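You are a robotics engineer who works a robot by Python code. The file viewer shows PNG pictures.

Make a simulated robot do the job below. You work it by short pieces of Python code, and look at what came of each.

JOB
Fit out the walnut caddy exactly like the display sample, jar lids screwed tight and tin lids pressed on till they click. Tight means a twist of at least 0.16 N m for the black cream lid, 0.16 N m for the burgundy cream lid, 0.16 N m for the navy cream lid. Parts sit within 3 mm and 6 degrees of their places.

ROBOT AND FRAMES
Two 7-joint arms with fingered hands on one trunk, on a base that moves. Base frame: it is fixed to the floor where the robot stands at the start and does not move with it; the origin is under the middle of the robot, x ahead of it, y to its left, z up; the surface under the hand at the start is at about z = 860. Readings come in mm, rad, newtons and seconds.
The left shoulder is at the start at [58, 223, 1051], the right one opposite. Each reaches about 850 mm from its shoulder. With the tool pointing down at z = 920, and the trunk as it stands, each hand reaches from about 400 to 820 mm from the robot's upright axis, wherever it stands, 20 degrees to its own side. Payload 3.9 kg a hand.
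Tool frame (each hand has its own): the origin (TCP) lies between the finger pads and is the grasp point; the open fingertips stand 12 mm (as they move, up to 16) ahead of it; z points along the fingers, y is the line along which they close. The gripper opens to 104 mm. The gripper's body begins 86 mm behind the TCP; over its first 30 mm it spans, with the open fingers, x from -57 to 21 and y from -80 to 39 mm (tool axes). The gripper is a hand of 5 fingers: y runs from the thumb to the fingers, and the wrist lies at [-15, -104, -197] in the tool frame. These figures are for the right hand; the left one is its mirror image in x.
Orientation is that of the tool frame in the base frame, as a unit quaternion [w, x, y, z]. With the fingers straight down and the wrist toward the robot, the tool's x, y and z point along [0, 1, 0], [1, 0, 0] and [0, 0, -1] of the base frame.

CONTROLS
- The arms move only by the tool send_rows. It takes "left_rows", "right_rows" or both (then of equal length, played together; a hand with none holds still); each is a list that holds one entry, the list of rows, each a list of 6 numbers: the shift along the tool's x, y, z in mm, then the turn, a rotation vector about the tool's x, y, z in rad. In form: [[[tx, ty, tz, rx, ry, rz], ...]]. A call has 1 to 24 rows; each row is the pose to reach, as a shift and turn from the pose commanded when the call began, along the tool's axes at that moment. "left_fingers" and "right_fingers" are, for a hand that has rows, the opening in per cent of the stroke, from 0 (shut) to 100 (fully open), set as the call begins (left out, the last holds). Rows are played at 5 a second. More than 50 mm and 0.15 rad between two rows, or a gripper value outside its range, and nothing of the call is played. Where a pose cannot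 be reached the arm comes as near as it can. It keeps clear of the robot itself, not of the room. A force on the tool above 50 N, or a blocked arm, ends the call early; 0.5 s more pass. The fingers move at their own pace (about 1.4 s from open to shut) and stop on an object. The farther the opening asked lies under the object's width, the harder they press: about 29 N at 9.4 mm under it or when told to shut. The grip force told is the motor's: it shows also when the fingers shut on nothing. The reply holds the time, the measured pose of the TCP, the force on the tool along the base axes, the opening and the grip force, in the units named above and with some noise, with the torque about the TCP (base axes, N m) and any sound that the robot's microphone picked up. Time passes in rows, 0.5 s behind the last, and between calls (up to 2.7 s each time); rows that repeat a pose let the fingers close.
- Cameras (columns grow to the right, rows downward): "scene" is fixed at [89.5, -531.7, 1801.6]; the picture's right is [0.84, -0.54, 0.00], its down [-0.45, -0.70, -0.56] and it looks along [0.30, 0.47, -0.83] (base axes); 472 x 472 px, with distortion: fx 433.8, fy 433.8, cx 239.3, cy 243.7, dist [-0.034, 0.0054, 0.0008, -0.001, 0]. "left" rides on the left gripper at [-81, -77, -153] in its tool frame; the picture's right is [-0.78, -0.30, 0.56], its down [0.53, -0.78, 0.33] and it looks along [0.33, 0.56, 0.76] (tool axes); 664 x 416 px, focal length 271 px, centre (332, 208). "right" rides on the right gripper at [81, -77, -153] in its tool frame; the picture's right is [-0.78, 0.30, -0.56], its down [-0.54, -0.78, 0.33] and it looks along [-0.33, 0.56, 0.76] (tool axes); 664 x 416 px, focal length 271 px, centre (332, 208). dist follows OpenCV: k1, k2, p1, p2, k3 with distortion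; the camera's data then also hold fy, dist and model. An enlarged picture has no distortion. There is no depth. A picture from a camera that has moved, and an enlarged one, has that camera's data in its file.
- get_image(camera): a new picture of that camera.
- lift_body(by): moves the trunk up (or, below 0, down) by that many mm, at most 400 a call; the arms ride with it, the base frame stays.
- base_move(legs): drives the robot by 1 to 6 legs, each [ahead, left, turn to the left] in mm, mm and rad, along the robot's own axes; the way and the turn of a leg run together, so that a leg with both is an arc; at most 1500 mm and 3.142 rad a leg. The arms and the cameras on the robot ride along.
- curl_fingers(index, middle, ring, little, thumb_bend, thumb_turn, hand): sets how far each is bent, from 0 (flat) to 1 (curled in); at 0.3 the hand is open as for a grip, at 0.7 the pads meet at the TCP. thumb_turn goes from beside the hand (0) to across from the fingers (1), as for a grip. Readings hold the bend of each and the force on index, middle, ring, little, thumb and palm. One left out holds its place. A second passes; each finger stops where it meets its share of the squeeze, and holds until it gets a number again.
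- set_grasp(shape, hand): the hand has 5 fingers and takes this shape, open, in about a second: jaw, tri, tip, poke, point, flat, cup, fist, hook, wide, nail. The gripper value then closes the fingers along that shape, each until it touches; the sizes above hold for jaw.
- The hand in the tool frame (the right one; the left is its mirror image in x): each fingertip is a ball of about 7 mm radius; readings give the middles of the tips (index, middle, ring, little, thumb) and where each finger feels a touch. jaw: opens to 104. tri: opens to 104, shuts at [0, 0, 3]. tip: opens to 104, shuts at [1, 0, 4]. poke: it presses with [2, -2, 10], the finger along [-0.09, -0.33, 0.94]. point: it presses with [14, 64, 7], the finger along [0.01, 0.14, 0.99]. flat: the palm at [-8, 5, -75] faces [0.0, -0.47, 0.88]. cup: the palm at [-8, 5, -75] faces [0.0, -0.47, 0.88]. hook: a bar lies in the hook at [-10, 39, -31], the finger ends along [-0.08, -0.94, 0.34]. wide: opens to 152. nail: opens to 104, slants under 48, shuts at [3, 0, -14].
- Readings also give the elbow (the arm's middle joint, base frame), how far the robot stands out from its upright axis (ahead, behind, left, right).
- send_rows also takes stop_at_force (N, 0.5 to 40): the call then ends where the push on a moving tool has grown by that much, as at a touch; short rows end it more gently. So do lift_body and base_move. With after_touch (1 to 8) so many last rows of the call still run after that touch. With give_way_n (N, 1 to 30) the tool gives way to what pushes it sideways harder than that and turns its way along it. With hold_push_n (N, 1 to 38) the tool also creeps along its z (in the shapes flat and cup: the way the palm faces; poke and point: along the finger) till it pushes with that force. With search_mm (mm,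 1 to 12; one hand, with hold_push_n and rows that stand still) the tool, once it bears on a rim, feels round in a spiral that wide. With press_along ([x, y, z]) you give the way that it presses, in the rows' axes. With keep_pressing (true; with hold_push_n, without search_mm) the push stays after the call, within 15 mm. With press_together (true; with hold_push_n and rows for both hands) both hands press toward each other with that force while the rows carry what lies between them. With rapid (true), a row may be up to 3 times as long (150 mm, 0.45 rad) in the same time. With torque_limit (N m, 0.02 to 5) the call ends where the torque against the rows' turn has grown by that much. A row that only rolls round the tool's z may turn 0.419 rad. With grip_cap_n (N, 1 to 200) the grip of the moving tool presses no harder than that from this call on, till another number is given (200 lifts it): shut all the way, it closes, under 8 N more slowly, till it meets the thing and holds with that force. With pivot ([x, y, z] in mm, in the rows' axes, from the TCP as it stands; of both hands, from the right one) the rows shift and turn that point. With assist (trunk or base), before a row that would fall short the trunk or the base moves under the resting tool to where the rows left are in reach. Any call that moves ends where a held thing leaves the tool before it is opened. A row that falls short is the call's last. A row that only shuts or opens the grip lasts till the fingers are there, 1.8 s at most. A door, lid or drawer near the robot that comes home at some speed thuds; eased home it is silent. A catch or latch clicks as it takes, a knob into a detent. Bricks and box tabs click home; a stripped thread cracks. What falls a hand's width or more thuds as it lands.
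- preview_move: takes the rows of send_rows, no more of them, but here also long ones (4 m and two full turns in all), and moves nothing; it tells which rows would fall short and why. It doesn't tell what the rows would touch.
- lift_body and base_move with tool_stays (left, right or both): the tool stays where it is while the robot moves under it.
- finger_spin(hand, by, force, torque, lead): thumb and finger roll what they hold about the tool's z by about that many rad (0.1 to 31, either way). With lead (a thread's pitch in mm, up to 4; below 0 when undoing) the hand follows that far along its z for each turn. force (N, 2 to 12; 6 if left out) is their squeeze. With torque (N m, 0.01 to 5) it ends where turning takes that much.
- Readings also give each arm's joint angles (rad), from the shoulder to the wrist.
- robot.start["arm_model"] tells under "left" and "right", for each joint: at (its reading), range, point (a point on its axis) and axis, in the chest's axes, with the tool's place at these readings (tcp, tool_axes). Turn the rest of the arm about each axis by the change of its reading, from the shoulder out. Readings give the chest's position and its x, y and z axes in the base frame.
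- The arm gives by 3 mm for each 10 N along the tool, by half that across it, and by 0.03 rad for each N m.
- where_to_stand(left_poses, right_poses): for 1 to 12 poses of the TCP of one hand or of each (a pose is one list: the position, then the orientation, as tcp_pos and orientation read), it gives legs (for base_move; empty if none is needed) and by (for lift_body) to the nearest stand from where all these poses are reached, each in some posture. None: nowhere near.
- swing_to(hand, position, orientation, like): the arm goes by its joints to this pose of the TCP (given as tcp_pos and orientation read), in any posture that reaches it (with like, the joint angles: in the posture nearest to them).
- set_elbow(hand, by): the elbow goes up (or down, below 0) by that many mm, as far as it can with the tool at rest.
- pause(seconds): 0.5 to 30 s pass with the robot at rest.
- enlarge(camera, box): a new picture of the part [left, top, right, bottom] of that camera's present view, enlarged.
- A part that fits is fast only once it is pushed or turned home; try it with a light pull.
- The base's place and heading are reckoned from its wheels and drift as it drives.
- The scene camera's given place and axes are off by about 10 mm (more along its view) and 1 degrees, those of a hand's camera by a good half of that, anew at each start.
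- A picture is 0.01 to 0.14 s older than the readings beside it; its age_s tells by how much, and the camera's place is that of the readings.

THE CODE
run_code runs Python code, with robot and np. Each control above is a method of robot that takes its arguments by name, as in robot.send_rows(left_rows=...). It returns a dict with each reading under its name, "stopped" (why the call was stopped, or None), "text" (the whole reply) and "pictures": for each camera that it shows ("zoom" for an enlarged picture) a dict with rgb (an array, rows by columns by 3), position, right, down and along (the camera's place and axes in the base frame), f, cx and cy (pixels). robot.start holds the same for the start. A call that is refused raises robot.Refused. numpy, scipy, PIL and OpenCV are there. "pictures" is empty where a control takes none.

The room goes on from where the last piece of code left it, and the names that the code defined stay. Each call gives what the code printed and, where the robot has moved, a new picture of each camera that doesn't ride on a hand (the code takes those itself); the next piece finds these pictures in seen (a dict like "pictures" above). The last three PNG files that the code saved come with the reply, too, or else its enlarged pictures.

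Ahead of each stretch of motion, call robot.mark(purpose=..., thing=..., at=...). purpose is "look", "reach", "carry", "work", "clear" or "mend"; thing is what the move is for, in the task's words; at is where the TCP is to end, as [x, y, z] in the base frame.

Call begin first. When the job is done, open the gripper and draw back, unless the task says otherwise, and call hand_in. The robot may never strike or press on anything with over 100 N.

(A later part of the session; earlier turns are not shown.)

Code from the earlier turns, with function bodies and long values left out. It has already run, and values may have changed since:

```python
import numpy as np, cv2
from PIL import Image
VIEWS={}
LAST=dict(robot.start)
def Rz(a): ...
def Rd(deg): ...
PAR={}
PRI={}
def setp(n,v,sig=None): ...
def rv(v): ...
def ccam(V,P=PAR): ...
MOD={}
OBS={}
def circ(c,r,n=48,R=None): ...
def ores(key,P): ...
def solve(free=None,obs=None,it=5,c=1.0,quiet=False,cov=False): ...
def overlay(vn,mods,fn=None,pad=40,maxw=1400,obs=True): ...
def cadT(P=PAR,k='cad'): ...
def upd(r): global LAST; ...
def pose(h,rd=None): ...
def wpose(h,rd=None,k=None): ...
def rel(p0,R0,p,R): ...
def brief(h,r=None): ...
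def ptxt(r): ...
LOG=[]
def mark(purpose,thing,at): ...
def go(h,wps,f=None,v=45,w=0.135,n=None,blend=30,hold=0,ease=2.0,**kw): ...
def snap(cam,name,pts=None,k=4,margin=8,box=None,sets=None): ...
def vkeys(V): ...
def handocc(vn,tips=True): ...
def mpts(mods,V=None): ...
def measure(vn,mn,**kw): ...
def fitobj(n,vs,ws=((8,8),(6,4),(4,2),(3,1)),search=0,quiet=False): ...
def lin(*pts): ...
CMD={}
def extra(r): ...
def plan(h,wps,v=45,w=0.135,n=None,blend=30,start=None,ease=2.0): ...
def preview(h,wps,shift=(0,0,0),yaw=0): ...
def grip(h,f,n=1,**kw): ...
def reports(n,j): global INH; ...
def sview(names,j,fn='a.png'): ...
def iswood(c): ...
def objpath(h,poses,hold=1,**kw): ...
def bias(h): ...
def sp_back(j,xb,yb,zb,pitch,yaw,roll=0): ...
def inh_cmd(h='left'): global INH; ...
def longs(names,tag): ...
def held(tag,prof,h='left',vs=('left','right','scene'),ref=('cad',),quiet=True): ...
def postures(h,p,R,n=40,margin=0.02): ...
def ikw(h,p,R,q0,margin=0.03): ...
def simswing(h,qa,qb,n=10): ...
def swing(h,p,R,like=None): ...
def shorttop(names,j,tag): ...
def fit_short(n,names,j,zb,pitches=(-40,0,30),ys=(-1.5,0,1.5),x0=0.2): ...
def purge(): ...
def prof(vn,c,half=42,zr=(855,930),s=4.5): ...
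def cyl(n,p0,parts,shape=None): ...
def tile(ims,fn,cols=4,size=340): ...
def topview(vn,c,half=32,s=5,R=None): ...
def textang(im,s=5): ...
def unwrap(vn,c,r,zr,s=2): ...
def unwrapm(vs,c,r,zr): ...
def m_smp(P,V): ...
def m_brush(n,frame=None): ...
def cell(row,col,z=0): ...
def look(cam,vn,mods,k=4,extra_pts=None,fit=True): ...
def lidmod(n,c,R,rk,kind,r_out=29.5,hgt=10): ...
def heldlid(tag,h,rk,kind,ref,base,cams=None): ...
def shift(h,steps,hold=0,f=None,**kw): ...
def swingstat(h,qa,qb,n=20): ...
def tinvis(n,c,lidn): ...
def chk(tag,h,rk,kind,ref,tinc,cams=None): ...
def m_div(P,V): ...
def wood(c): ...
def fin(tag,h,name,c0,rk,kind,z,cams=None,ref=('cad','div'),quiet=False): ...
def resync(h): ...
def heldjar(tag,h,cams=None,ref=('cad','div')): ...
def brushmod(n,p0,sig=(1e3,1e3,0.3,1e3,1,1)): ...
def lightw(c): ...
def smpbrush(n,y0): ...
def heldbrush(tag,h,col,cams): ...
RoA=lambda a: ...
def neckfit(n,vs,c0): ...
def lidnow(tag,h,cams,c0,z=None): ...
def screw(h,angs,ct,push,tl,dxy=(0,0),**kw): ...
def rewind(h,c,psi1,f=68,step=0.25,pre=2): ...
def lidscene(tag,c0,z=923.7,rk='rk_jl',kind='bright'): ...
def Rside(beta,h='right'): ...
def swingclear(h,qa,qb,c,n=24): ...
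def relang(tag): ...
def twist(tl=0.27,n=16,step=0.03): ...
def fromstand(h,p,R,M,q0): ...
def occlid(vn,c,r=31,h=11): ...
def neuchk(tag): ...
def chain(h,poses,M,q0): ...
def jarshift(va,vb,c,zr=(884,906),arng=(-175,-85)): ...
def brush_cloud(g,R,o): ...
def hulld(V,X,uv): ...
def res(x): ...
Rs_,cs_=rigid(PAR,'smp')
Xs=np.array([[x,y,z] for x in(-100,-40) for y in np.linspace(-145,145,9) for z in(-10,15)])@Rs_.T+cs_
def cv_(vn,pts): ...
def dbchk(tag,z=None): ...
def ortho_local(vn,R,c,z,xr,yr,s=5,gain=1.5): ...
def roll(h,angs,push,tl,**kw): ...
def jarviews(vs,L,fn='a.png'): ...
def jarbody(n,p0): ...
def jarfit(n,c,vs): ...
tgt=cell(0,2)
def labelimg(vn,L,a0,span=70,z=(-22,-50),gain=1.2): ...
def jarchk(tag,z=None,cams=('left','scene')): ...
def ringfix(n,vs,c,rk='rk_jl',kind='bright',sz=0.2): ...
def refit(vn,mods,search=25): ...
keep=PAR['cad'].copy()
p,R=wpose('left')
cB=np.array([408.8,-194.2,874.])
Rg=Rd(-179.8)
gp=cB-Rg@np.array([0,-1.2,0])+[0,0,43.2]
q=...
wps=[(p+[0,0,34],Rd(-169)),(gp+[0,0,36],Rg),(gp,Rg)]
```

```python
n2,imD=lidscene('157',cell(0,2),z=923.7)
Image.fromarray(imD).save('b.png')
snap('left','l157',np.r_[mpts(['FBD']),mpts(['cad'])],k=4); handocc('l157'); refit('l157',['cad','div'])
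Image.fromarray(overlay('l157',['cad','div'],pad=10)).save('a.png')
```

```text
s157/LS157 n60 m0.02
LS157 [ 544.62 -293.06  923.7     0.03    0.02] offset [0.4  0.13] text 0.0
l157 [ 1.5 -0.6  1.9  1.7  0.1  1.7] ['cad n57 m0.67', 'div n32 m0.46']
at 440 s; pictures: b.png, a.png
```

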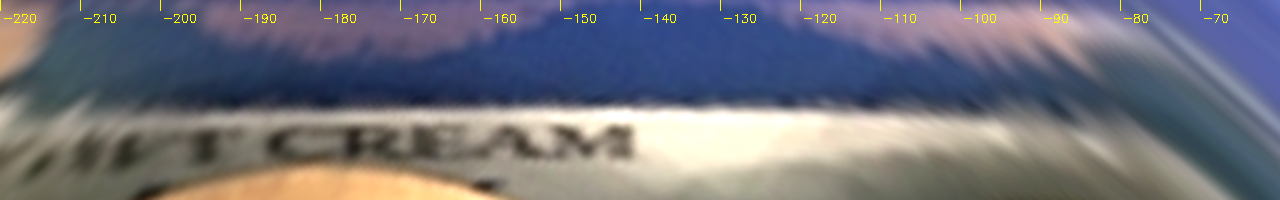

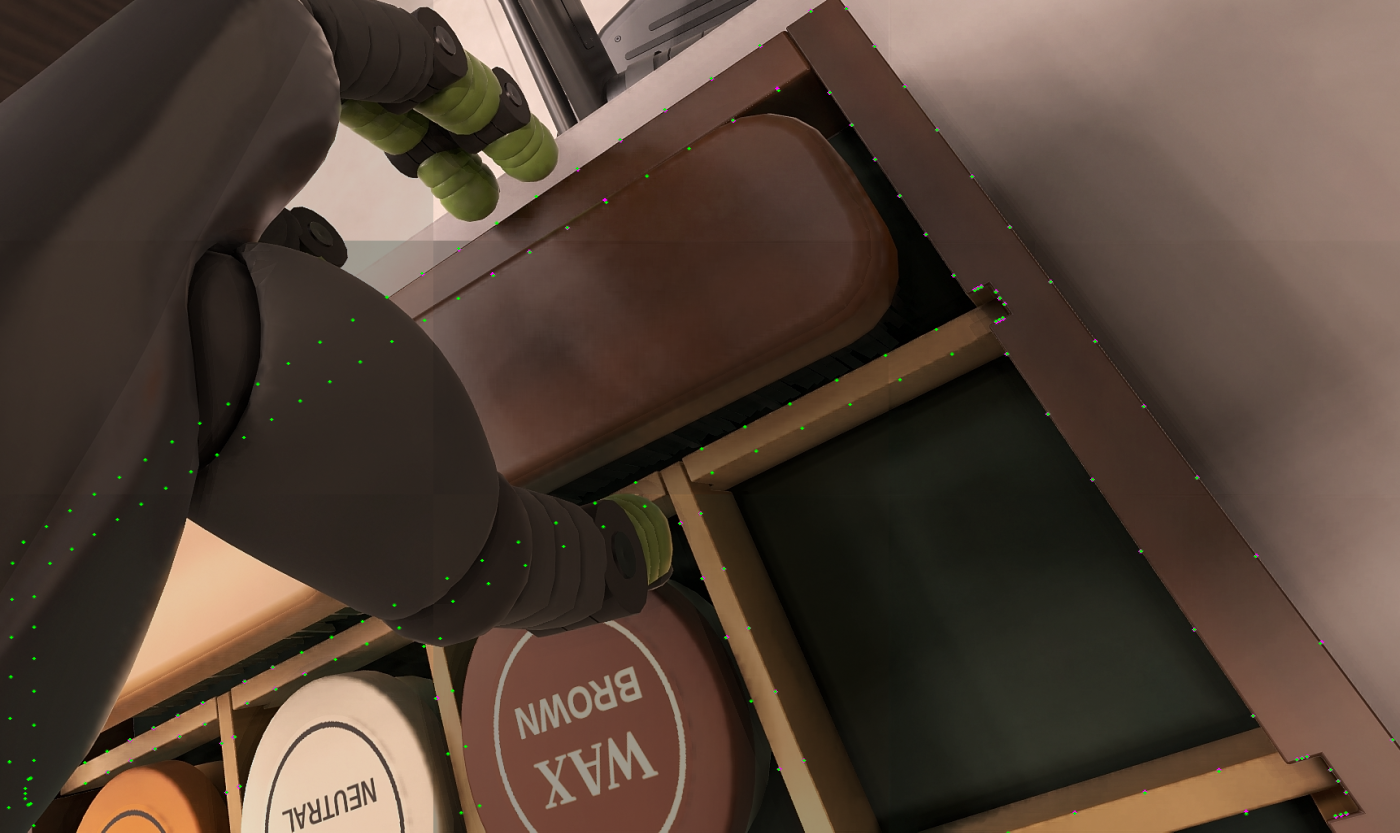

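```python
r=shift('left',lin(([0,1.2,-0.3],1)),hold=4,f=0,grip_cap_n=12)
if r['left_finger_force']<11.3 or sum(r['left_finger forces'])<19: r=grip('left',0,2,learn=0)
snap('left','l158',np.r_[mpts(['FBD']),mpts(['cad'])],k=4); handocc('l158'); refit('l158',['cad','div'])
snap('scene','s158',np.r_[mpts(['FBD'])],k=6)
tile([overlay(v,['FBD'],pad=120) for v in('l158','s158')],'a.png',cols=2,size=750)
```

```text
| left_touch: [[-8.0, 20.0, 4.1], [8.9, 21.1, 3.5], -, -, [0.7, -26.2, 2.7]]
left t=441.5 p=[ 404.97 -194.82  917.7 ] yaw=-179.37 tilt=[ 1.4 -1.4] F=[0.4, -1.0, -0.3] M=[-0.03, 0.0, 0.0] w=42.8 gf=11.8 ff=[1.8, 1.5, 0.1, 0.1, 3.3, 0.0] q=[1.82, 0.54, -1.5, 1.74, 2.31, -1.76, -1.65]
   rows 5 meas-cmd [-2.63 -1.83  0.  ] [ 1.4 -1.4  7.4]
  | left_touch: [[-8.0, 21.3, 3.7], [9.4, 21.7, 4.0], -, -, [-0.1, -25.0, 3.1]]
left t=442.3 p=[ 405.37 -194.72  917.5 ] yaw=-179.37 tilt=[2.8 0. ] F=[0.0, 0.4, 0.5] M=[-0.03, 0.01, -0.02] w=40.9 gf=12.0 ff=[5.2, 6.0, 0.0, 0.0, 11.2, 0.1] q=[1.82, 0.54, -1.5, 1.74, 2.31, -1.76, -1.65]
   rows 2 meas-cmd [-2.23 -1.73 -0.2 ] [2.8 0.  7.4]
l158 [ 1.1 -0.8  0.5  0.4 -0.3  2.3] ['cad n55 m0.79', 'div n38 m0.53']
at 442 s; pictures: scene, a.png
```

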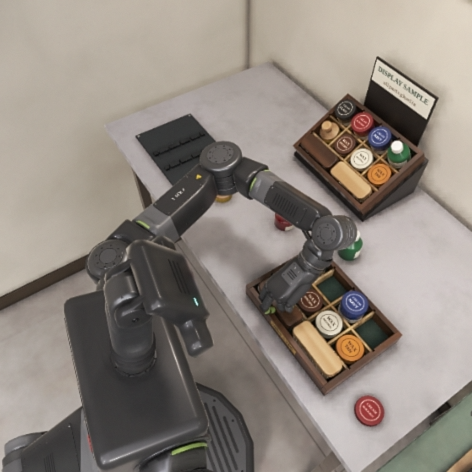

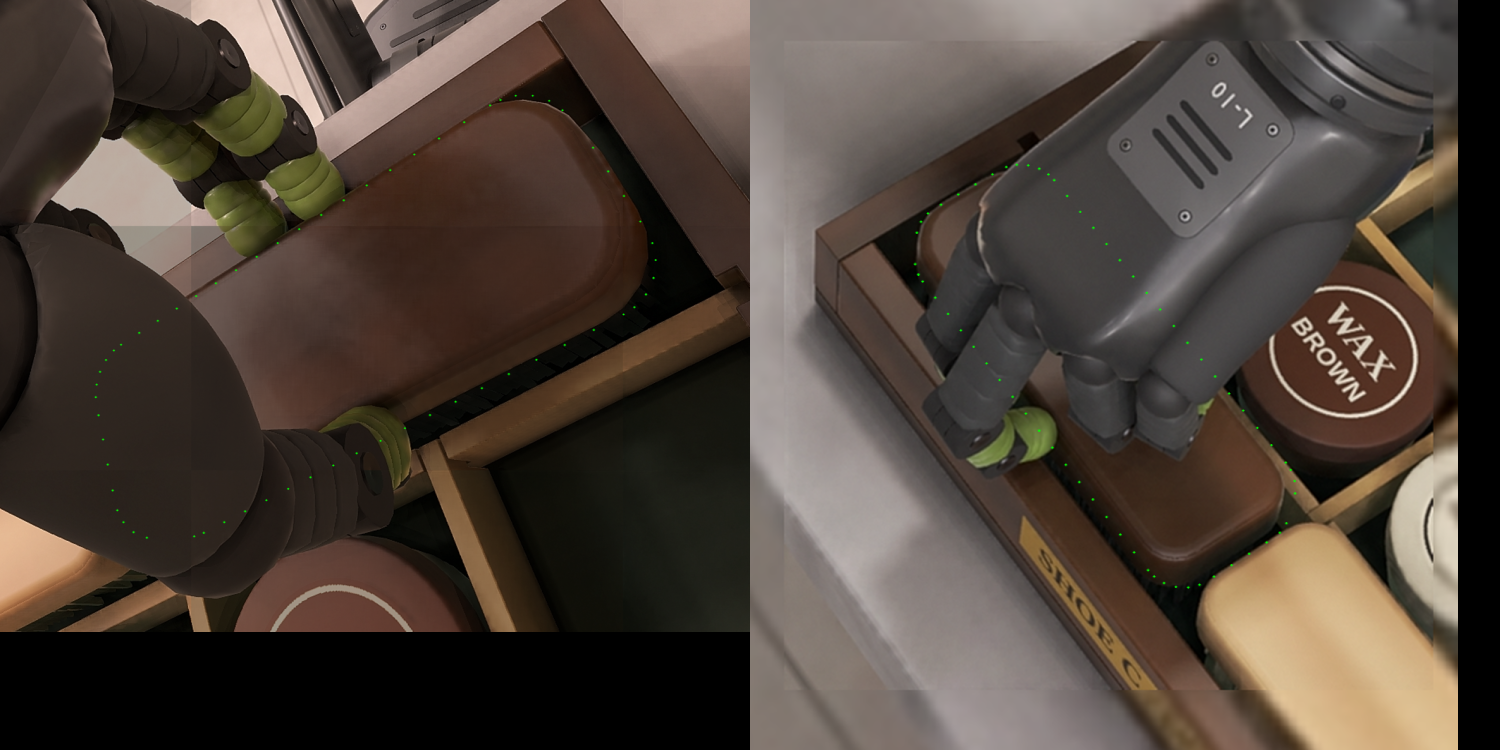

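```python
mark('mend','dark brush',[411.5,-192,917.5])
pc,Rc_=CMD['left']; top=pc+[3.0,1.0,53]
seq=[(pc+[0,0,7],Rc_),(pc+[0,0,24],Rc_),(pc+[1,0.3,43],Rc_),(top,Rc_)]
tot=np.radians(0.8+179.8); st=np.array([0.5,0.85]+[1]*9+[0.85,0.5]); a=np.cumsum(st)/st.sum()*tot; print(np.diff(a).max())
rows=[rel(pc,Rc_,*s_) for s_ in seq]; base=rows[-1][:3]
rows+=[[*base,0,0,float(-x)] for x in a]
aa={'left_rows':[rows]}
r=upd(robot.send_rows(**aa)); LOG.append((aa,{}, {k:v for k,v in r.items() if k!='pictures'})); extra(r); print(r['stopped'])
CMD['left']=(top,Rc_@rv([0,0,-tot])); brief('left'); print(pose('left')[0]-top)
```

```text
0.2694072332565609
  | left_touch: [[-9.1, 21.2, 4.0], [9.8, 20.9, 4.1], -, -, [2.2, -24.9, 3.2]]
None
left t=446.1 p=[ 409.27 -192.54  971.3 ] yaw=1.11 tilt=[ 0.  -2.8] F=[-0.2, -0.1, -0.7] M=[-0.03, 0.02, 0.01] w=39.5 gf=12.4 ff=[5.0, 6.3, 0.0, 0.0, 11.2, 0.0] q=[2.49, 0.57, -1.83, 2.39, 1.52, -1.48, 1.97]
[-1.327 -0.526  0.6  ]
at 446 s; pictures: scene
```

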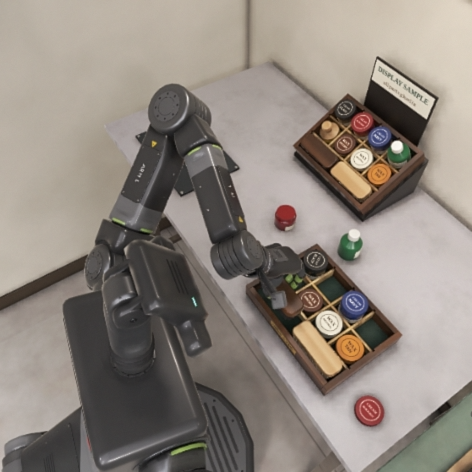

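```python
def brushmod2(n,p0,sig=(1e3,1e3,0.3,1e3,1,1),gk='brg2'):
    setp(n,p0,list(sig))
    def fn(P,V):
        a,b,rp,rm,z0,z1,rf=P[gk]; p=P[n]; R=rv([p[4]/1000,p[5]/1000,0])@Rz(p[3]/1000); Q=[];N=[]
        for s in(-1,1):
            for t in np.linspace(-(a-rm),a-rp,18): Q.append([s*(b-rf),t]); N.append([s,0])
            rc=rp if s>0 else rm
            for t in np.linspace(-0.8,0.8,4): Q.append([t*(b-rc),s*(a-rf)]); N.append([0,s])
            for u in(-1,1):
                for t in np.radians([12,28,45,62,78]): n_=np.array([u*np.cos(t),s*np.sin(t)]); Q.append(np.array([u*(b-rc),s*(a-rc)])+(rc-rf)*n_); N.append(n_)
        Q=np.array(Q);N=np.array(N); cam=(ccam(V)[0]-p[:3])@R if V else np.array([0,0,2e3])
        d=cam-np.c_[Q,np.full(len(Q),(z0+z1)/2)]; ph=np.arctan2(-(d[:,:2]*N).sum(1),d[:,2])
        key=V['name'] if V else None
        if key not in fn.a: fn.a[key]=ph>0
        X=np.c_[Q+rf*np.cos(ph)[:,None]*N,np.where(fn.a[key],z1-rf,z0+rf)+rf*np.sin(ph)]
        return X@R.T+p[:3],np.c_[-N[:,1],N[:,0],0*ph]@R.T
    fn.a={}; MOD[n]=([n,gk],fn,'edge')
setp('brg2',[64.5,22.85,11.6,16.5,23.4,42.3,3.8],[0.5,0.3,1,1,0.5,0.5,0.5])
tgt=cell(2,0)+[0,0.3,0]
def dbchk(tag,c,zs=0.7):
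    p,R=wpose('left'); n='HBd'+tag
    brushmod2(n,np.r_[c,16,0,0],sig=(1e3,1e3,zs,1e3,15,10))
    snap('left','l'+tag,np.r_[mpts([n]),mpts(['cad'])],k=4); handocc('l'+tag); refit('l'+tag,['cad','div'])
    snap('scene','s'+tag,mpts([n]),k=6)
    sd=fitobj(n,['l'+tag,'s'+tag],search=12); print(PAR[n].round(2),sd[n].round(2),'offset',PAR[n][:2]-tgt[:2],'in tool',R.T@(PAR[n][:3]-p))
    tile([overlay(v,[n],pad=120) for v in('l'+tag,'s'+tag)],'a.png',cols=2,size=750); return n
p,R=wpose('left'); n=dbchk('159',p+[-1.8,-1.5,-43.7])
```

```text
l159 [  0.2  -1.1  -0.4   1.7  -3.7 -11.3] ['cad n145 m0.35', 'div n113 m0.84']
l159/HBd159 n29 m0.46; s159/HBd159 n45 m0.54
[ 407.92 -191.89  927.89   -9.21    9.06    0.85] [0.34 0.2  0.29 2.89 5.99 8.98] offset [-1.823  1.464] in tool [ 0.675 -1.468 43.405]
at 446 s; pictures: a.png
```

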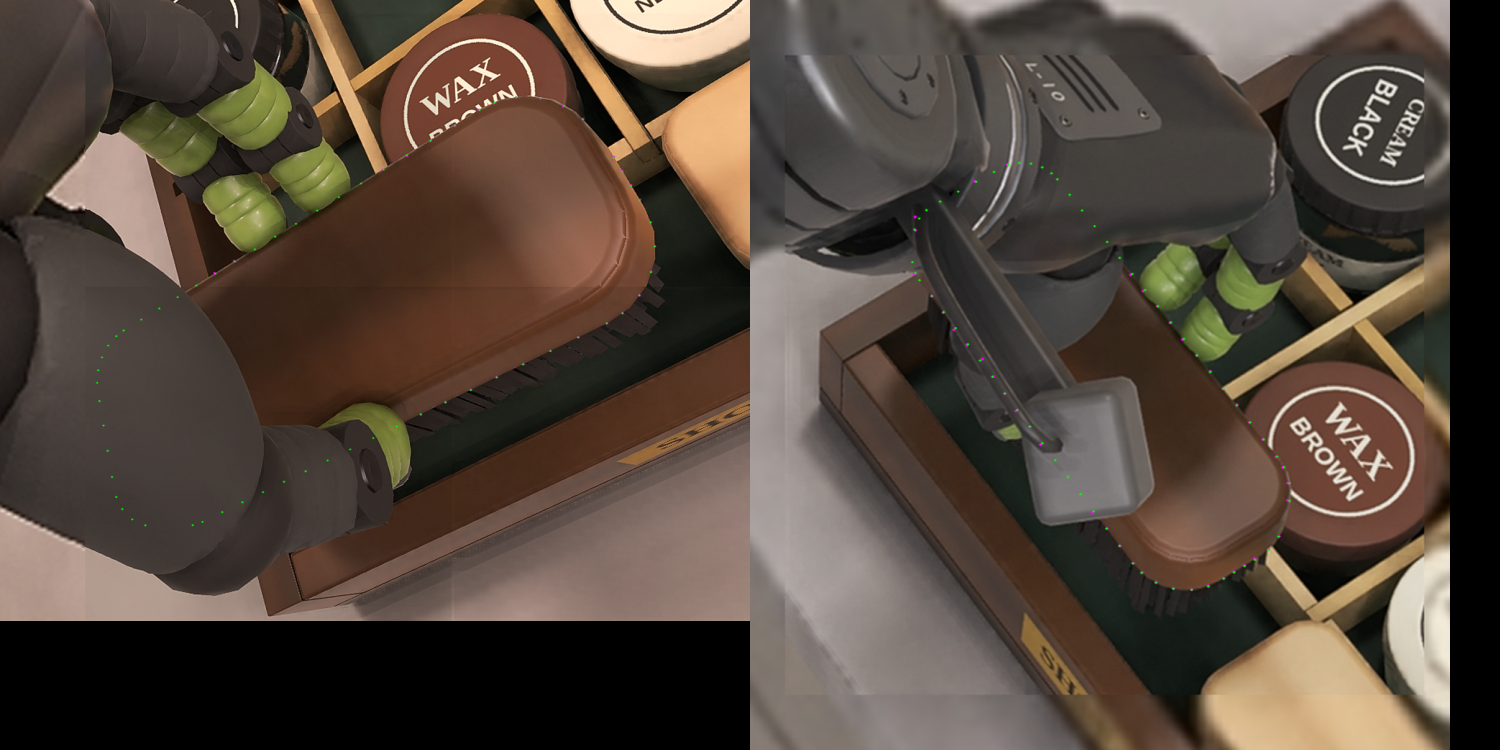

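```python
r=shift('left',lin(([1.2,-0.8,-8,0,0,10],1),([1.6,-1.2,-24,0,0,16],1),([1.6,-1.2,-40,0,0,16],1),([1.6,-1.2,-49,0,0,16],1),([1.6,-1.2,-52,0,0,16],1)),hold=1)
p,R=wpose('left'); n=dbchk('160',p+[-1.5,0.6,-43.4])
```

```text
| left_touch: [[-8.8, 21.0, 4.2], [9.1, 20.4, 4.0], -, -, [-0.1, -25.8, 3.6]]
left t=447.6 p=[ 410.77 -193.54  919.9 ] yaw=1.84 tilt=[ 4.3 -1.4] F=[-0.4, -0.3, -0.8] M=[0.02, -0.02, -0.01] w=39.5 gf=11.7 ff=[5.1, 6.1, 0.1, 0.0, 11.3, 0.1] q=[2.37, 0.52, -1.92, 2.44, 1.36, -1.47, 2.11]
   rows 6 meas-cmd [-1.43 -0.33  1.2 ] [ 4.3 -1.3  2.2]
l160 [ 0.2 -0.2 -0.1  1.2 -1.   1.3] ['cad n82 m0.50', 'div n91 m1.02']
l160/HBd160 n29 m0.18; s160/HBd160 n39 m0.77
[ 409.07 -193.75  875.94   24.67    6.75    0.27] [0.35 0.21 0.31 3.39 6.75 9.08] offset [-0.669 -0.402] in tool [-0.345 -1.772 43.956]
at 448 s; pictures: scene, a.png
```

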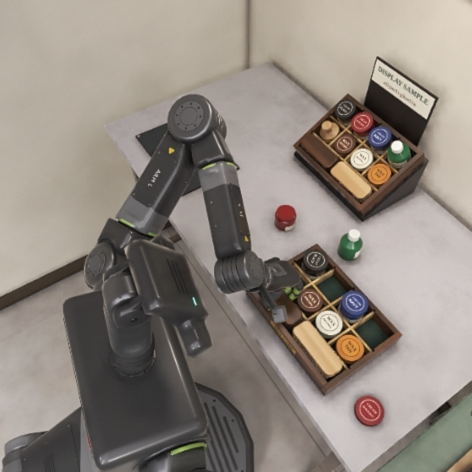

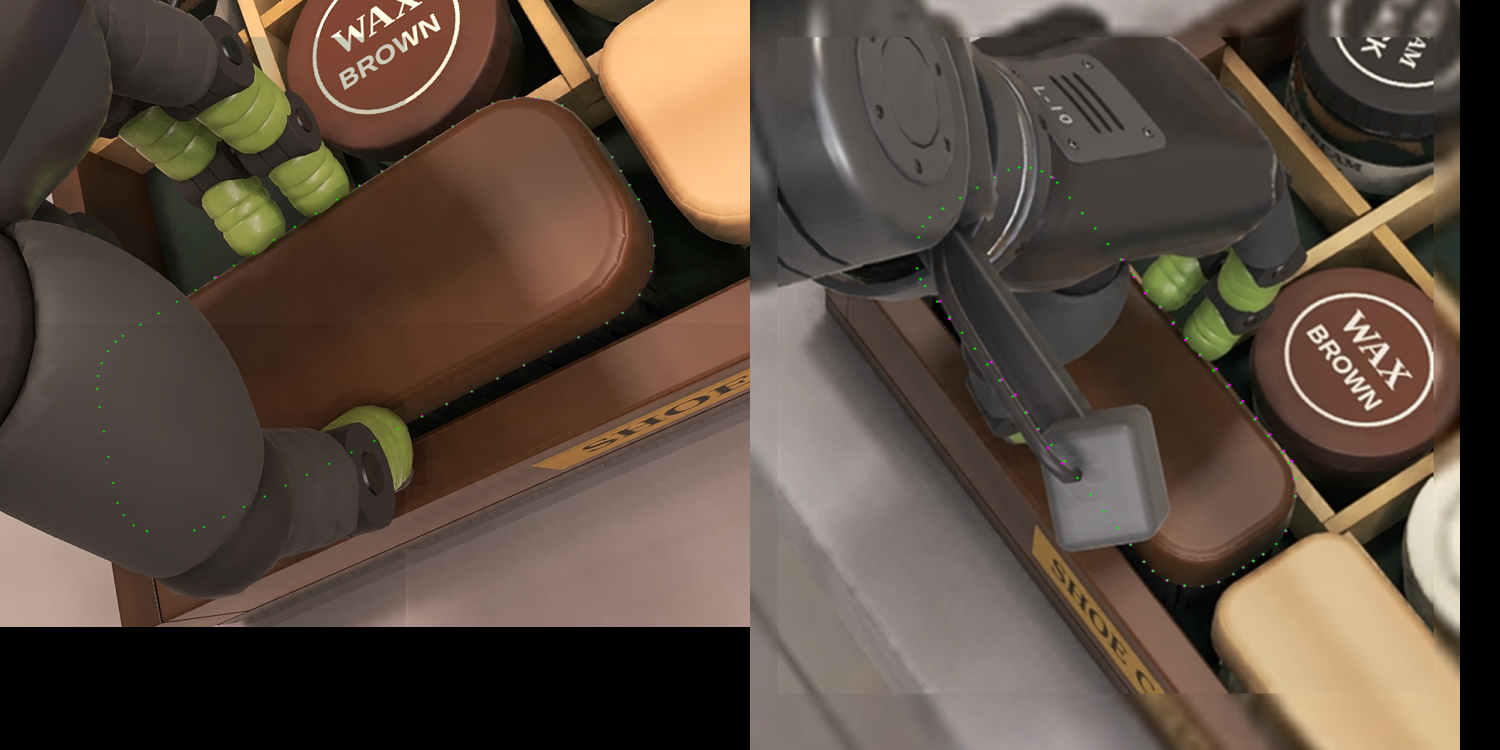

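```python
cLb=PAR['Lburg'][:3].copy(); tgt0=tgt.copy()
snap('scene','s161',np.r_[circ(cLb,40,12)[0],circ(np.r_[PAR['Jb2'],908],40,12)[0],circ(np.r_[PAR['Jb2'],860],40,12)[0]],k=6)
tgt=cLb.copy(); Lb=ringfix('Lburg2',['s161'],np.r_[cLb[:2],873.3]); print('text',textang(topview('s161',Lb[:3]))); tgt=tgt0
sd=fitobj('Jb2',['s161'],search=8); print(PAR['Jb2'],MOD['Jb2'][0],[PAR[k] for k in MOD['Jb2'][0]])
Lj=np.r_[PAR['Jb2'],909.9,0,0]
Image.fromarray(np.concatenate([labelimg('s161',Lj,-90,z=(-15,-52))],0)).save('b.png')
tile([overlay('s161',['Lburg2'],pad=100),overlay('s161',['Jb2'],pad=60)],'a.png',cols=2,size=750)
q=np.array(LAST['left_joint angles'])
for ps in np.linspace(0,-60,5): q,e=ikw('left',[411+21*ps/-60,-194-289*ps/-60,950],Rd(ps),q)
for ps in(-40,-60,-75,-90,-110):
    q2,e=ikw('left',np.r_[cLb[:2],873],Rd(ps),q); print('lid',ps,q2.round(2),round(e,4))
q=np.array(LAST['left_joint angles'])
for ps in range(0,121,15):
    q,e=ikw('left',np.r_[PAR['Jb2'],915],Rd(ps),q); print('jar',ps,q.round(2),round(e,4))
q=np.array(LAST['left_joint angles'])
for ps in range(0,-211,-15):
    q,e=ikw('left',np.r_[PAR['Jb2'],910],Rd(ps),q); print('jar',ps,q.round(2),round(e,4))
```

```text
Lburg2 ['s161'] [ 432.3  -483.3   873.3    -0.09    0.05] offset [-0.01  0.1 ]
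text 5.0
s161/Jb2 n72 m0.16
[577.454   9.791] ['Jb2', 'jneck', 'jbody'] [array([577.454,   9.791]), array([ 25.369, 896.   , 907.931]), array([ 28.301, 862.843, 893.   ])]
lid -40 [ 2.09 -0.11 -1.88  1.64  1.24 -1.02  1.42] 0.0002
lid -60 [ 2.02 -0.02 -1.83  1.64  1.31 -0.85  0.98] 0.0004
lid -75 [ 1.95  0.03 -1.77  1.58  1.47 -0.79  0.54] 0.0
lid -90 [ 1.87  0.04 -1.7   1.49  1.69 -0.81  0.06] 0.0004
lid -110 [ 1.77  0.   -1.58  1.32  1.91 -0.99 -0.51] 0.0001
jar 0 [ 2.4   1.2  -2.18  2.07  1.21 -1.15  1.11] 0.0006
jar 15 [ 2.39  1.11 -2.18  2.08  1.17 -1.3   1.43] 0.0008
jar 30 [ 2.37  1.02 -2.18  2.05  1.19 -1.45  1.71] 0.0006
jar 45 [ 2.34  0.92 -2.17  1.99  1.26 -1.58  1.95] 0.0004
jar 60 [ 2.31  0.84 -2.16  1.9   1.36 -1.7   2.17] 0.0002
jar 75 [ 2.28  0.77 -2.14  1.8   1.47 -1.8   2.37] 0.0001
jar 90 [ 2.24  0.71 -2.13  1.68  1.59 -1.88  2.55] 0.0001
jar 105 [ 2.2   0.66 -2.13  1.55  1.7  -1.94  2.73] 0.0
jar 120 [ 2.19  0.62 -2.15  1.42  1.84 -1.98  2.9 ] 0.0005
jar 0 [ 2.39  1.2  -2.19  2.07  1.2  -1.14  1.12] 0.0006
jar -15 [ 2.4   1.26 -2.18  2.03  1.33 -1.    0.75] 0.001
jar -30 [ 2.38  1.29 -2.18  1.95  1.54 -0.91  0.33] 0.0
jar -45 [ 2.35  1.28 -2.15  1.86  1.8  -0.9  -0.11] 0.0
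jar -60 [ 2.29  1.25 -2.11  1.74  2.05 -0.96 -0.53] 0.0008
jar -75 [ 2.22  1.19 -2.07  1.62  2.23 -1.08 -0.89] 0.0
jar -90 [ 2.16  1.12 -2.03  1.49  2.35 -1.24 -1.18] 0.0008
jar -105 [ 2.11  1.03 -2.    1.37  2.42 -1.41 -1.44] 0.0004
jar -120 [ 2.07  0.95 -1.98  1.25  2.44 -1.58 -1.67] 0.0002
jar -135 [ 2.04  0.86 -1.96  1.16  2.42 -1.73 -1.9 ] 0.0002
jar -150 [ 2.02  0.78 -1.96  1.09  2.38 -1.87 -2.11] 0.0002
jar -165 [ 2.01  0.72 -1.96  1.06  2.3  -1.97 -2.33] 0.0001
jar -180 [ 2.1   0.63 -2.17  1.07  2.33 -1.98 -2.62] 0.0001
jar -195 [ 2.17  0.57 -2.31  1.12  2.3  -1.96 -2.87] 0.0002
jar -210 [ 2.16  0.61 -2.19  1.26  2.11 -1.98 -2.97] 0.0342
at 448 s; pictures: b.png, a.png
```

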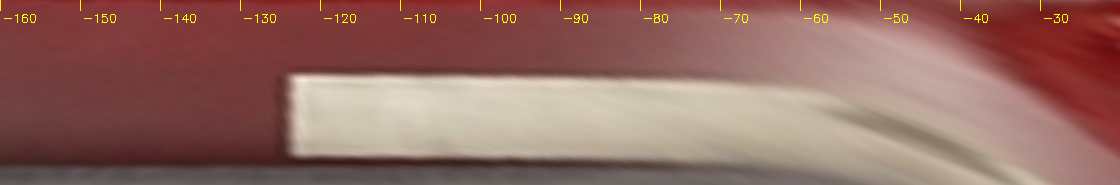

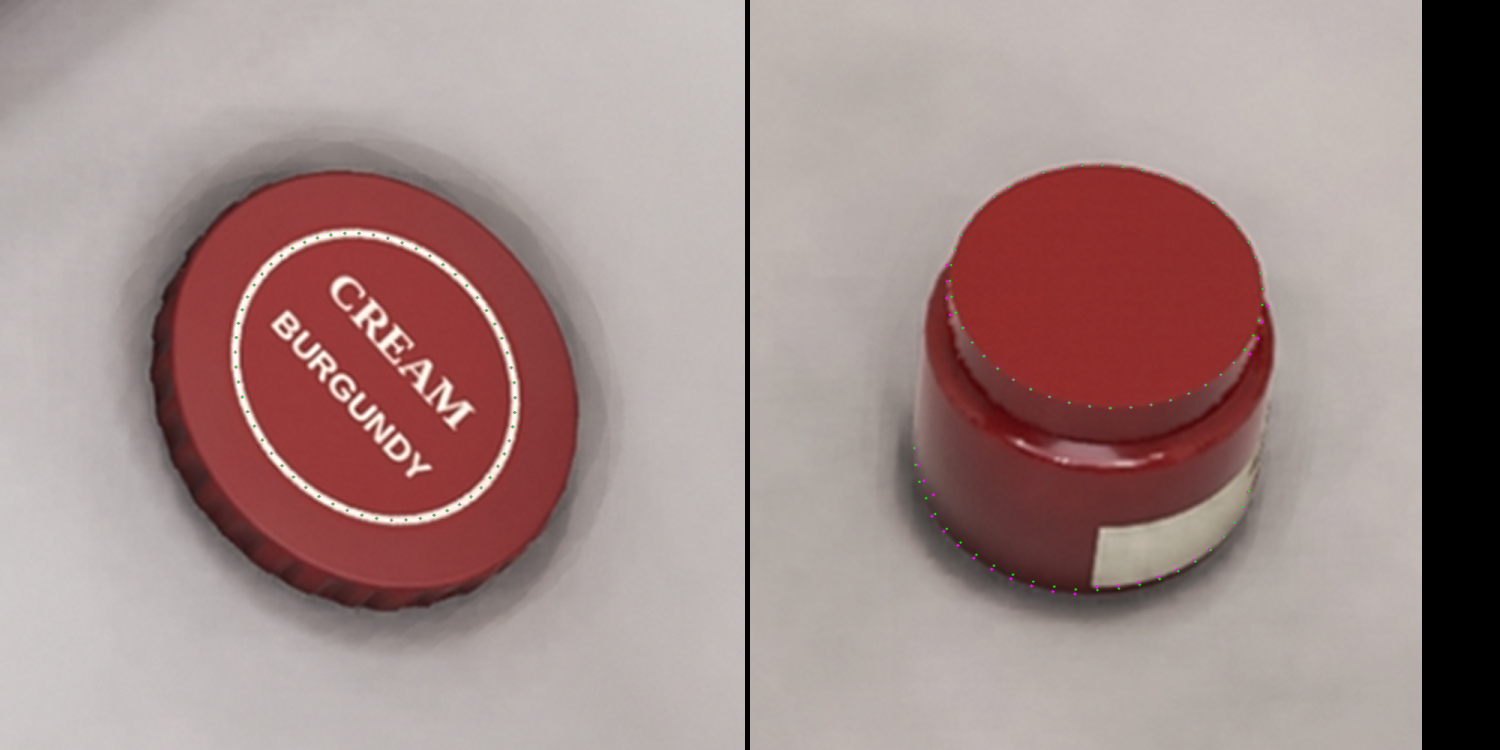

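```python
mark('clear','dark brush',[411,-193.5,918])
r=shift('left',lin(([0.3,0.2,-1.6,0,0,-6],1)),hold=1,f=68)
cLb=np.array([432.3,-483.3,873.3]); Rg=Rd(-31.5); gp=cLb-Rg@np.array([0,-1.3,0]); gp[2]=872.9
mark('reach','burgundy cream lid',gp)
p,R=wpose('left')
wps=[(p+[0,0,38],Rd(0)),([425,-400,960],Rd(-22)),(gp+[0,0,62],Rg),(gp+[0,0,14],Rg)]
print(ptxt(preview('left',wps)))
r=go('left',wps,v=42,blend=28,learn=0)
```

```text
left t=448.5 p=[ 413.18 -191.55  916.3 ] yaw=1.92 tilt=[ 5.7 -2.7] F=[-0.1, -0.1, 0.6] M=[0.0, -0.01, 0.04] w=49.0 gf=0.0 ff=[0.0, 0.1, 0.0, 0.1, 0.0, 0.0] q=[2.37, 0.52, -1.92, 2.44, 1.35, -1.47, 2.11]
   rows 2 meas-cmd [ 0.67  1.47 -0.8 ] [ 5.7 -2.8  9.6]
every row is in reach
left t=451.4 p=[ 433.74 -482.82  883.8 ] yaw=-31.11 tilt=[ 1.  -1.7] F=[-0.6, -1.0, 0.5] M=[0.0, 0.04, 0.0] w=71.0 gf=0.1 ff=[0.0, 0.0, 0.0, 0.0, 0.0, 0.1] q=[1.92, -0.1, -1.65, 1.63, 1.1, -1.35, 1.46]
   rows 11 meas-cmd [ 0.33  1.16 -3.1 ] [ 1.  -1.7  6.9]
at 451 s; pictures: scene
```

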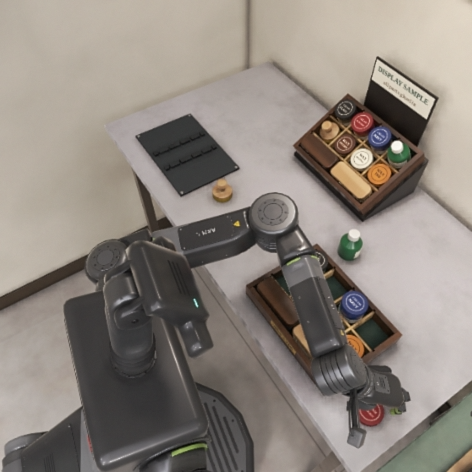

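```python
purge()
p,R=wpose('left')
snap('left','l162',circ(cLb,40,12)[0],k=4); handocc('l162')
lidmod('HL162',cLb,None,'rk_jl','bright'); PRI['HL162']=(np.r_[cLb,0,0],np.array([100,100,3,2,2.])); sd=fitobj('HL162',['l162'],search=20); L=PAR['HL162']
print(L.round(2),sd['HL162'].round(2),'in tool',(R.T@(L[:3]-p)).round(2),'scene-based in tool',(R.T@(cLb-p)).round(2))
snap('scene','s162',np.r_[mpts(['FBD']),mpts(['FBL2'])],k=6); snap('scene','s162s',Xs,k=6)
def brushcmp(vn,vs='s162s',fn='b.png'):
    Rc,cc=cadT(); ims=[ortho_local(vn,Rc,cc,9,(-100,-38),(-140,140)),ortho_local(vs,Rs_,cs_,9,(-100,-38),(-140,140))]
    for im in ims:
        for y in(131.5,2.5,-2.5,-131.5): u=int((140-y)*5); cv2.line(im,(u,0),(u,im.shape[0]),(0,255,255),1)
        for x in(-46,-92): v=int((-38-x)*5); cv2.line(im,(0,v),(im.shape[1],v),(0,255,255),1)
    Image.fromarray(np.concatenate(ims,0)).save(fn)
brushcmp('s162')
tile([overlay('l162',['HL162'],pad=250)],'a.png',cols=1,size=750)
```

```text
l162/HL162 n60 m0.26
[ 432.61 -483.38  872.17    0.16   -1.17] [0.13 0.05 0.23 1.89 1.89] in tool [-1.09 -0.69 11.63] scene-based in tool [-1.18 -0.99 10.5 ]
at 451 s; pictures: b.png, a.png
```

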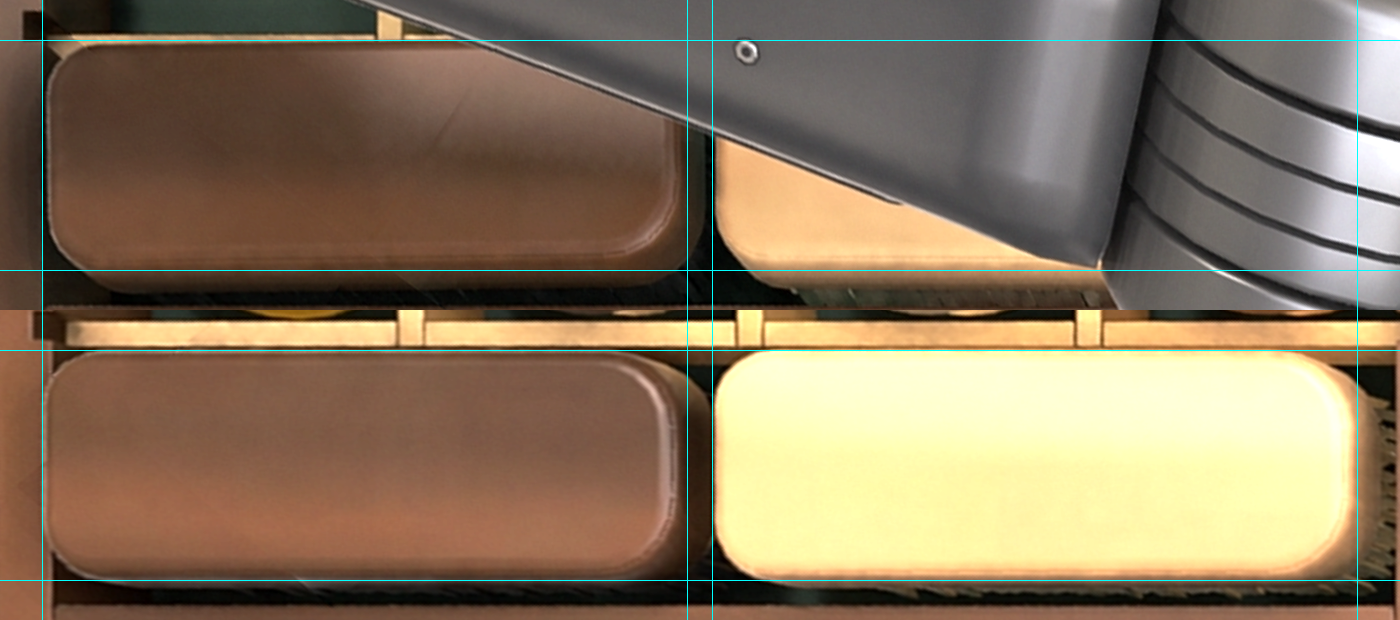

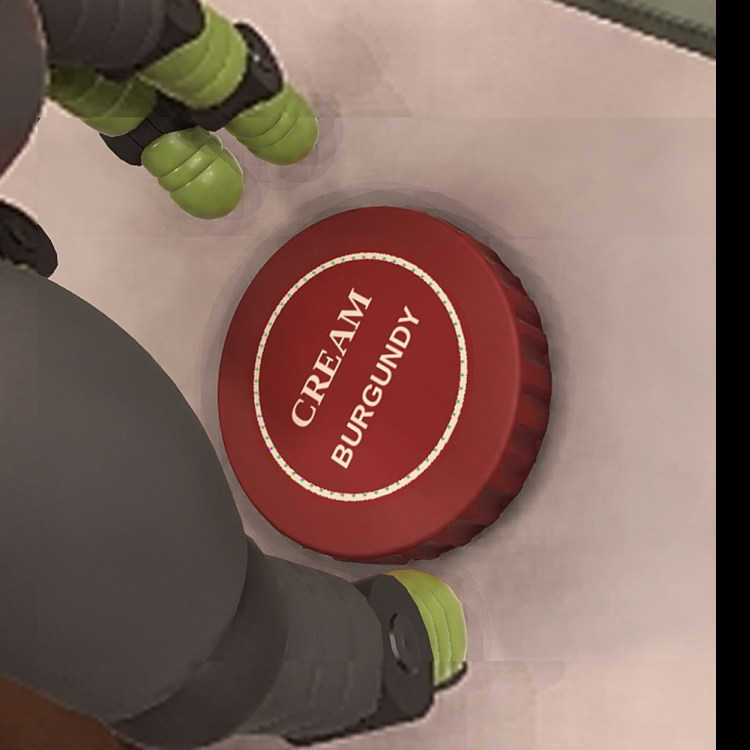

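```python
r=shift('left',lin(([-0.1,-0.9,-7],1),([-0.1,-0.9,-10.6],1)),hold=1)
p,R=wpose('left'); print((R.T@(cLb-p)).round(2))
```

```text
left t=452.4 p=[ 435.24 -483.52  875.6 ] yaw=-31.11 tilt=[-1.7 -1. ] F=[0.6, 0.6, 0.7] M=[0.0, -0.02, 0.02] w=71.0 gf=0.0 ff=[0.1, 0.0, 0.0, 0.1, 0.0, 0.1] q=[1.83, -0.1, -1.62, 1.62, 1.03, -1.39, 1.44]
   rows 3 meas-cmd [ 1.92  1.37 -0.7 ] [-1.7 -1.   6.9]
[-1.33 -2.63  2.3 ]
at 452 s; pictures: scene
```

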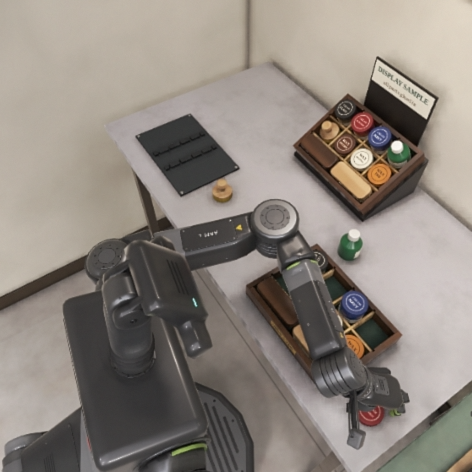

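```python
r=shift('left',lin(([-1.3,-0.4,-2.6],1)),hold=4,f=0,grip_cap_n=13)
if r['left_finger_force']<12.3 or sum(r['left_finger forces'])<21: r=grip('left',0,2,learn=0)
p,R=wpose('left')
snap('left','l163',circ(cLb,40,12)[0],k=4); handocc('l163'); snap('scene','s163',circ(cLb,40,12)[0],k=6)
lidmod('HL163',cLb,None,'rk_jl','bright'); sd=fitobj('HL163',['l163','s163'],search=20); L=PAR['HL163']
print(L.round(2),sd['HL163'].round(2),'in tool',(R.T@(L[:3]-p)).round(2),'text',textang(topview('l163',L[:3])))
tile([overlay(v,['HL163'],pad=200) for v in('l163','s163')],'a.png',cols=2,size=750)
```

```text
| left_touch: [[-7.7, 27.8, 2.9], [7.5, 27.9, 3.1], -, -, [0.6, -30.8, 1.6]]
left t=453.9 p=[ 434.23 -485.92  873.4 ] yaw=-31.11 tilt=[-1.7 -1. ] F=[0.5, 0.6, -0.3] M=[0.02, 0.0, -0.02] w=51.4 gf=13.0 ff=[5.9, 6.2, 0.0, 0.1, 11.9, 0.0] q=[1.83, -0.11, -1.62, 1.62, 1.02, -1.39, 1.44]
   rows 5 meas-cmd [ 2.22 -0.63 -0.3 ] [-1.7 -1.   6.9]
l163/HL163 n43 m0.15; s163/HL163 n30 m0.25
[ 435.29 -484.64  872.57  -16.83  -24.36] [0.17 0.05 0.28 7.23 5.2 ] in tool [1.64 0.24 0.83] text 6.5
at 454 s; pictures: scene, a.png
```

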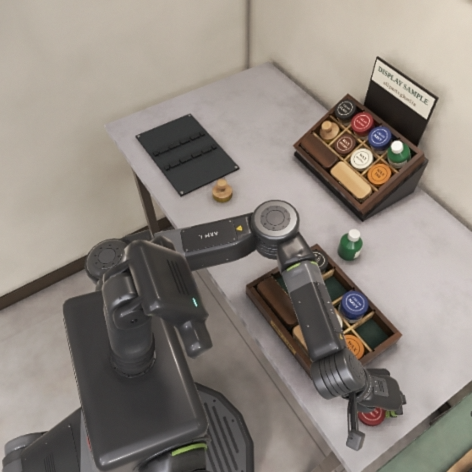

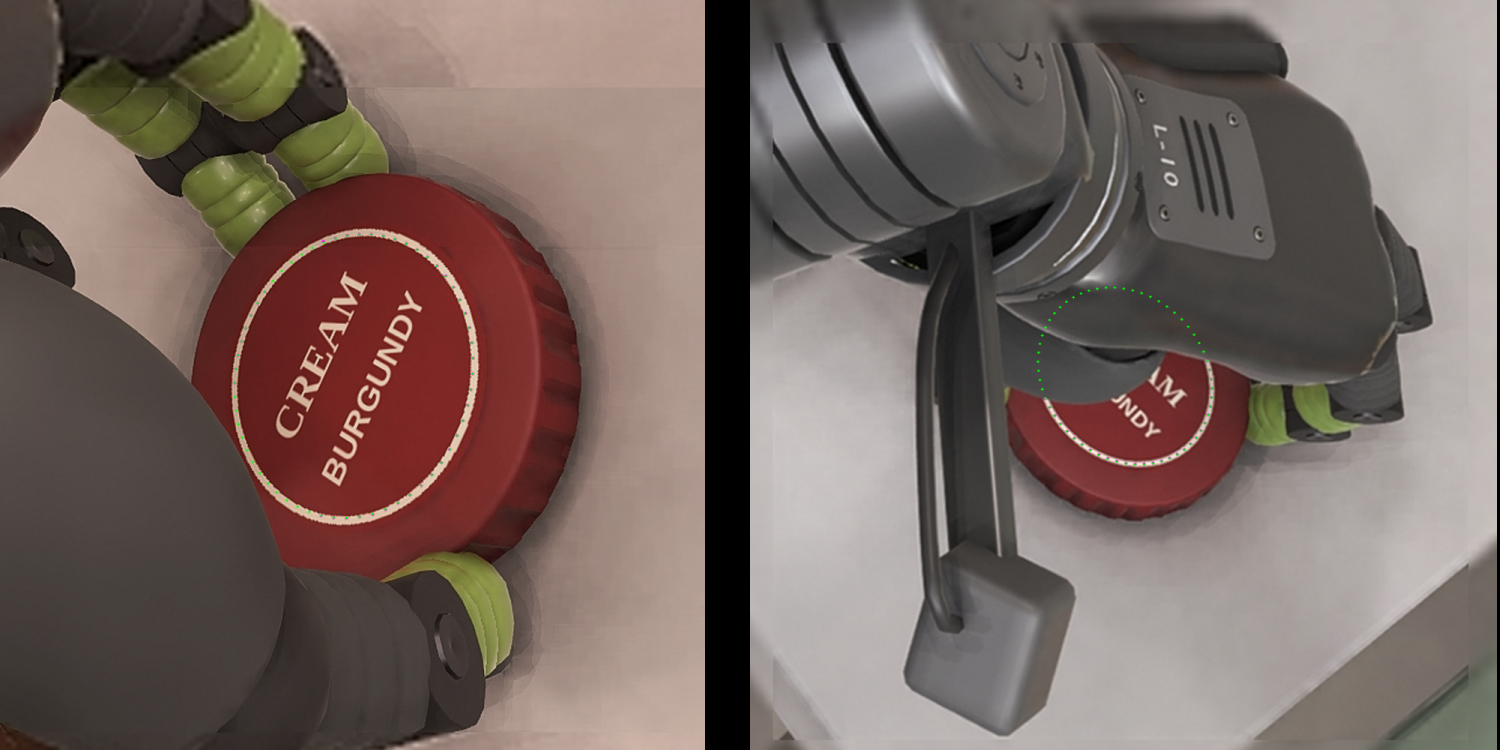

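```python
p,R=wpose('left'); INH=(np.array([0.8,0.0,0.2]),np.eye(3))
jb=np.r_[PAR['Jb2'],907.93]; tgt=jb.copy(); Rt=Rd(111); pt=np.r_[jb[:2],0]-Rt@np.array([0.8,0,0])+[0,0,927]
mark('carry','burgundy cream lid',pt-[0,0,13])
wps=[(p+[0,0,55],Rd(-27)),([455,-400,975],Rd(-5)),([560,-50,975],Rd(92)),(pt+[0,0,28],Rd(109)),(pt,Rt)]
print(ptxt(preview('left',wps))); print(len(plan('left',wps,v=44,w=0.14)))
r=go('left',wps,v=44,w=0.14,learn=0)
```

```text
every row is in reach
21
  | left_touch: [[-7.4, 27.2, 2.4], [8.2, 27.1, 3.5], -, -, [1.1, -29.6, 2.2]]
left t=459.5 p=[576.83  11.73 926.6 ] yaw=111.27 tilt=[ 4.3 -1.2] F=[0.1, 0.7, 0.5] M=[0.01, -0.01, 0.01] w=50.5 gf=13.0 ff=[6.4, 6.8, 0.0, 0.0, 12.8, 0.0] q=[2.32, 0.6, -2.29, 1.5, 1.86, -1.89, 2.77]
   rows 21 meas-cmd [-1.37  1.64 -0.4 ] [ 4.3 -1.2  4.6]
at 459 s; pictures: scene
```

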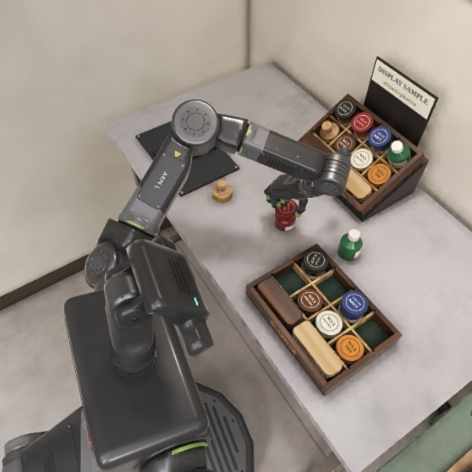

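```python
def lidjar(tag,zj=907.93):
    p,R=wpose('left'); c=p+R@INH[0]; P_=np.r_[circ(c,42,12)[0],circ(np.r_[jb[:2],860],40,12)[0]]
    snap('left','l'+tag,np.r_[P_,mpts(['Dau']),mpts(['smp'])],k=4); handocc('l'+tag); snap('scene','s'+tag,P_,k=6); return c
c=lidjar('164')
V=VIEWS['l164']; Image.fromarray(cv2.resize(V['rgb'],None,fx=0.5,fy=0.5,interpolation=cv2.INTER_AREA)).save('b.png')
lidmod('HL164',c,None,'rk_jl','bright'); sd=fitobj('HL164',['l164','s164'],search=20); L=PAR['HL164']; p,R=wpose('left')
print(L.round(2),sd['HL164'].round(2),'in tool',(R.T@(L[:3]-p)).round(2),'offset',L[:2]-jb[:2],'text',textang(topview('l164',L[:3])))
tile([overlay(v,['HL164','Jb2'],pad=120) for v in('l164','s164')],'a.png',cols=2,size=750)
```

```text
l164/HL164 n37 m0.23; s164/HL164 n47 m1.55
[576.91  11.4  929.29  32.75 -19.6 ] [0.07 0.06 0.12 7.66 4.71] in tool [ 0.04 -0.32 -2.69] offset [-0.541  1.612] text 148.0
at 459 s; pictures: b.png, a.png
```

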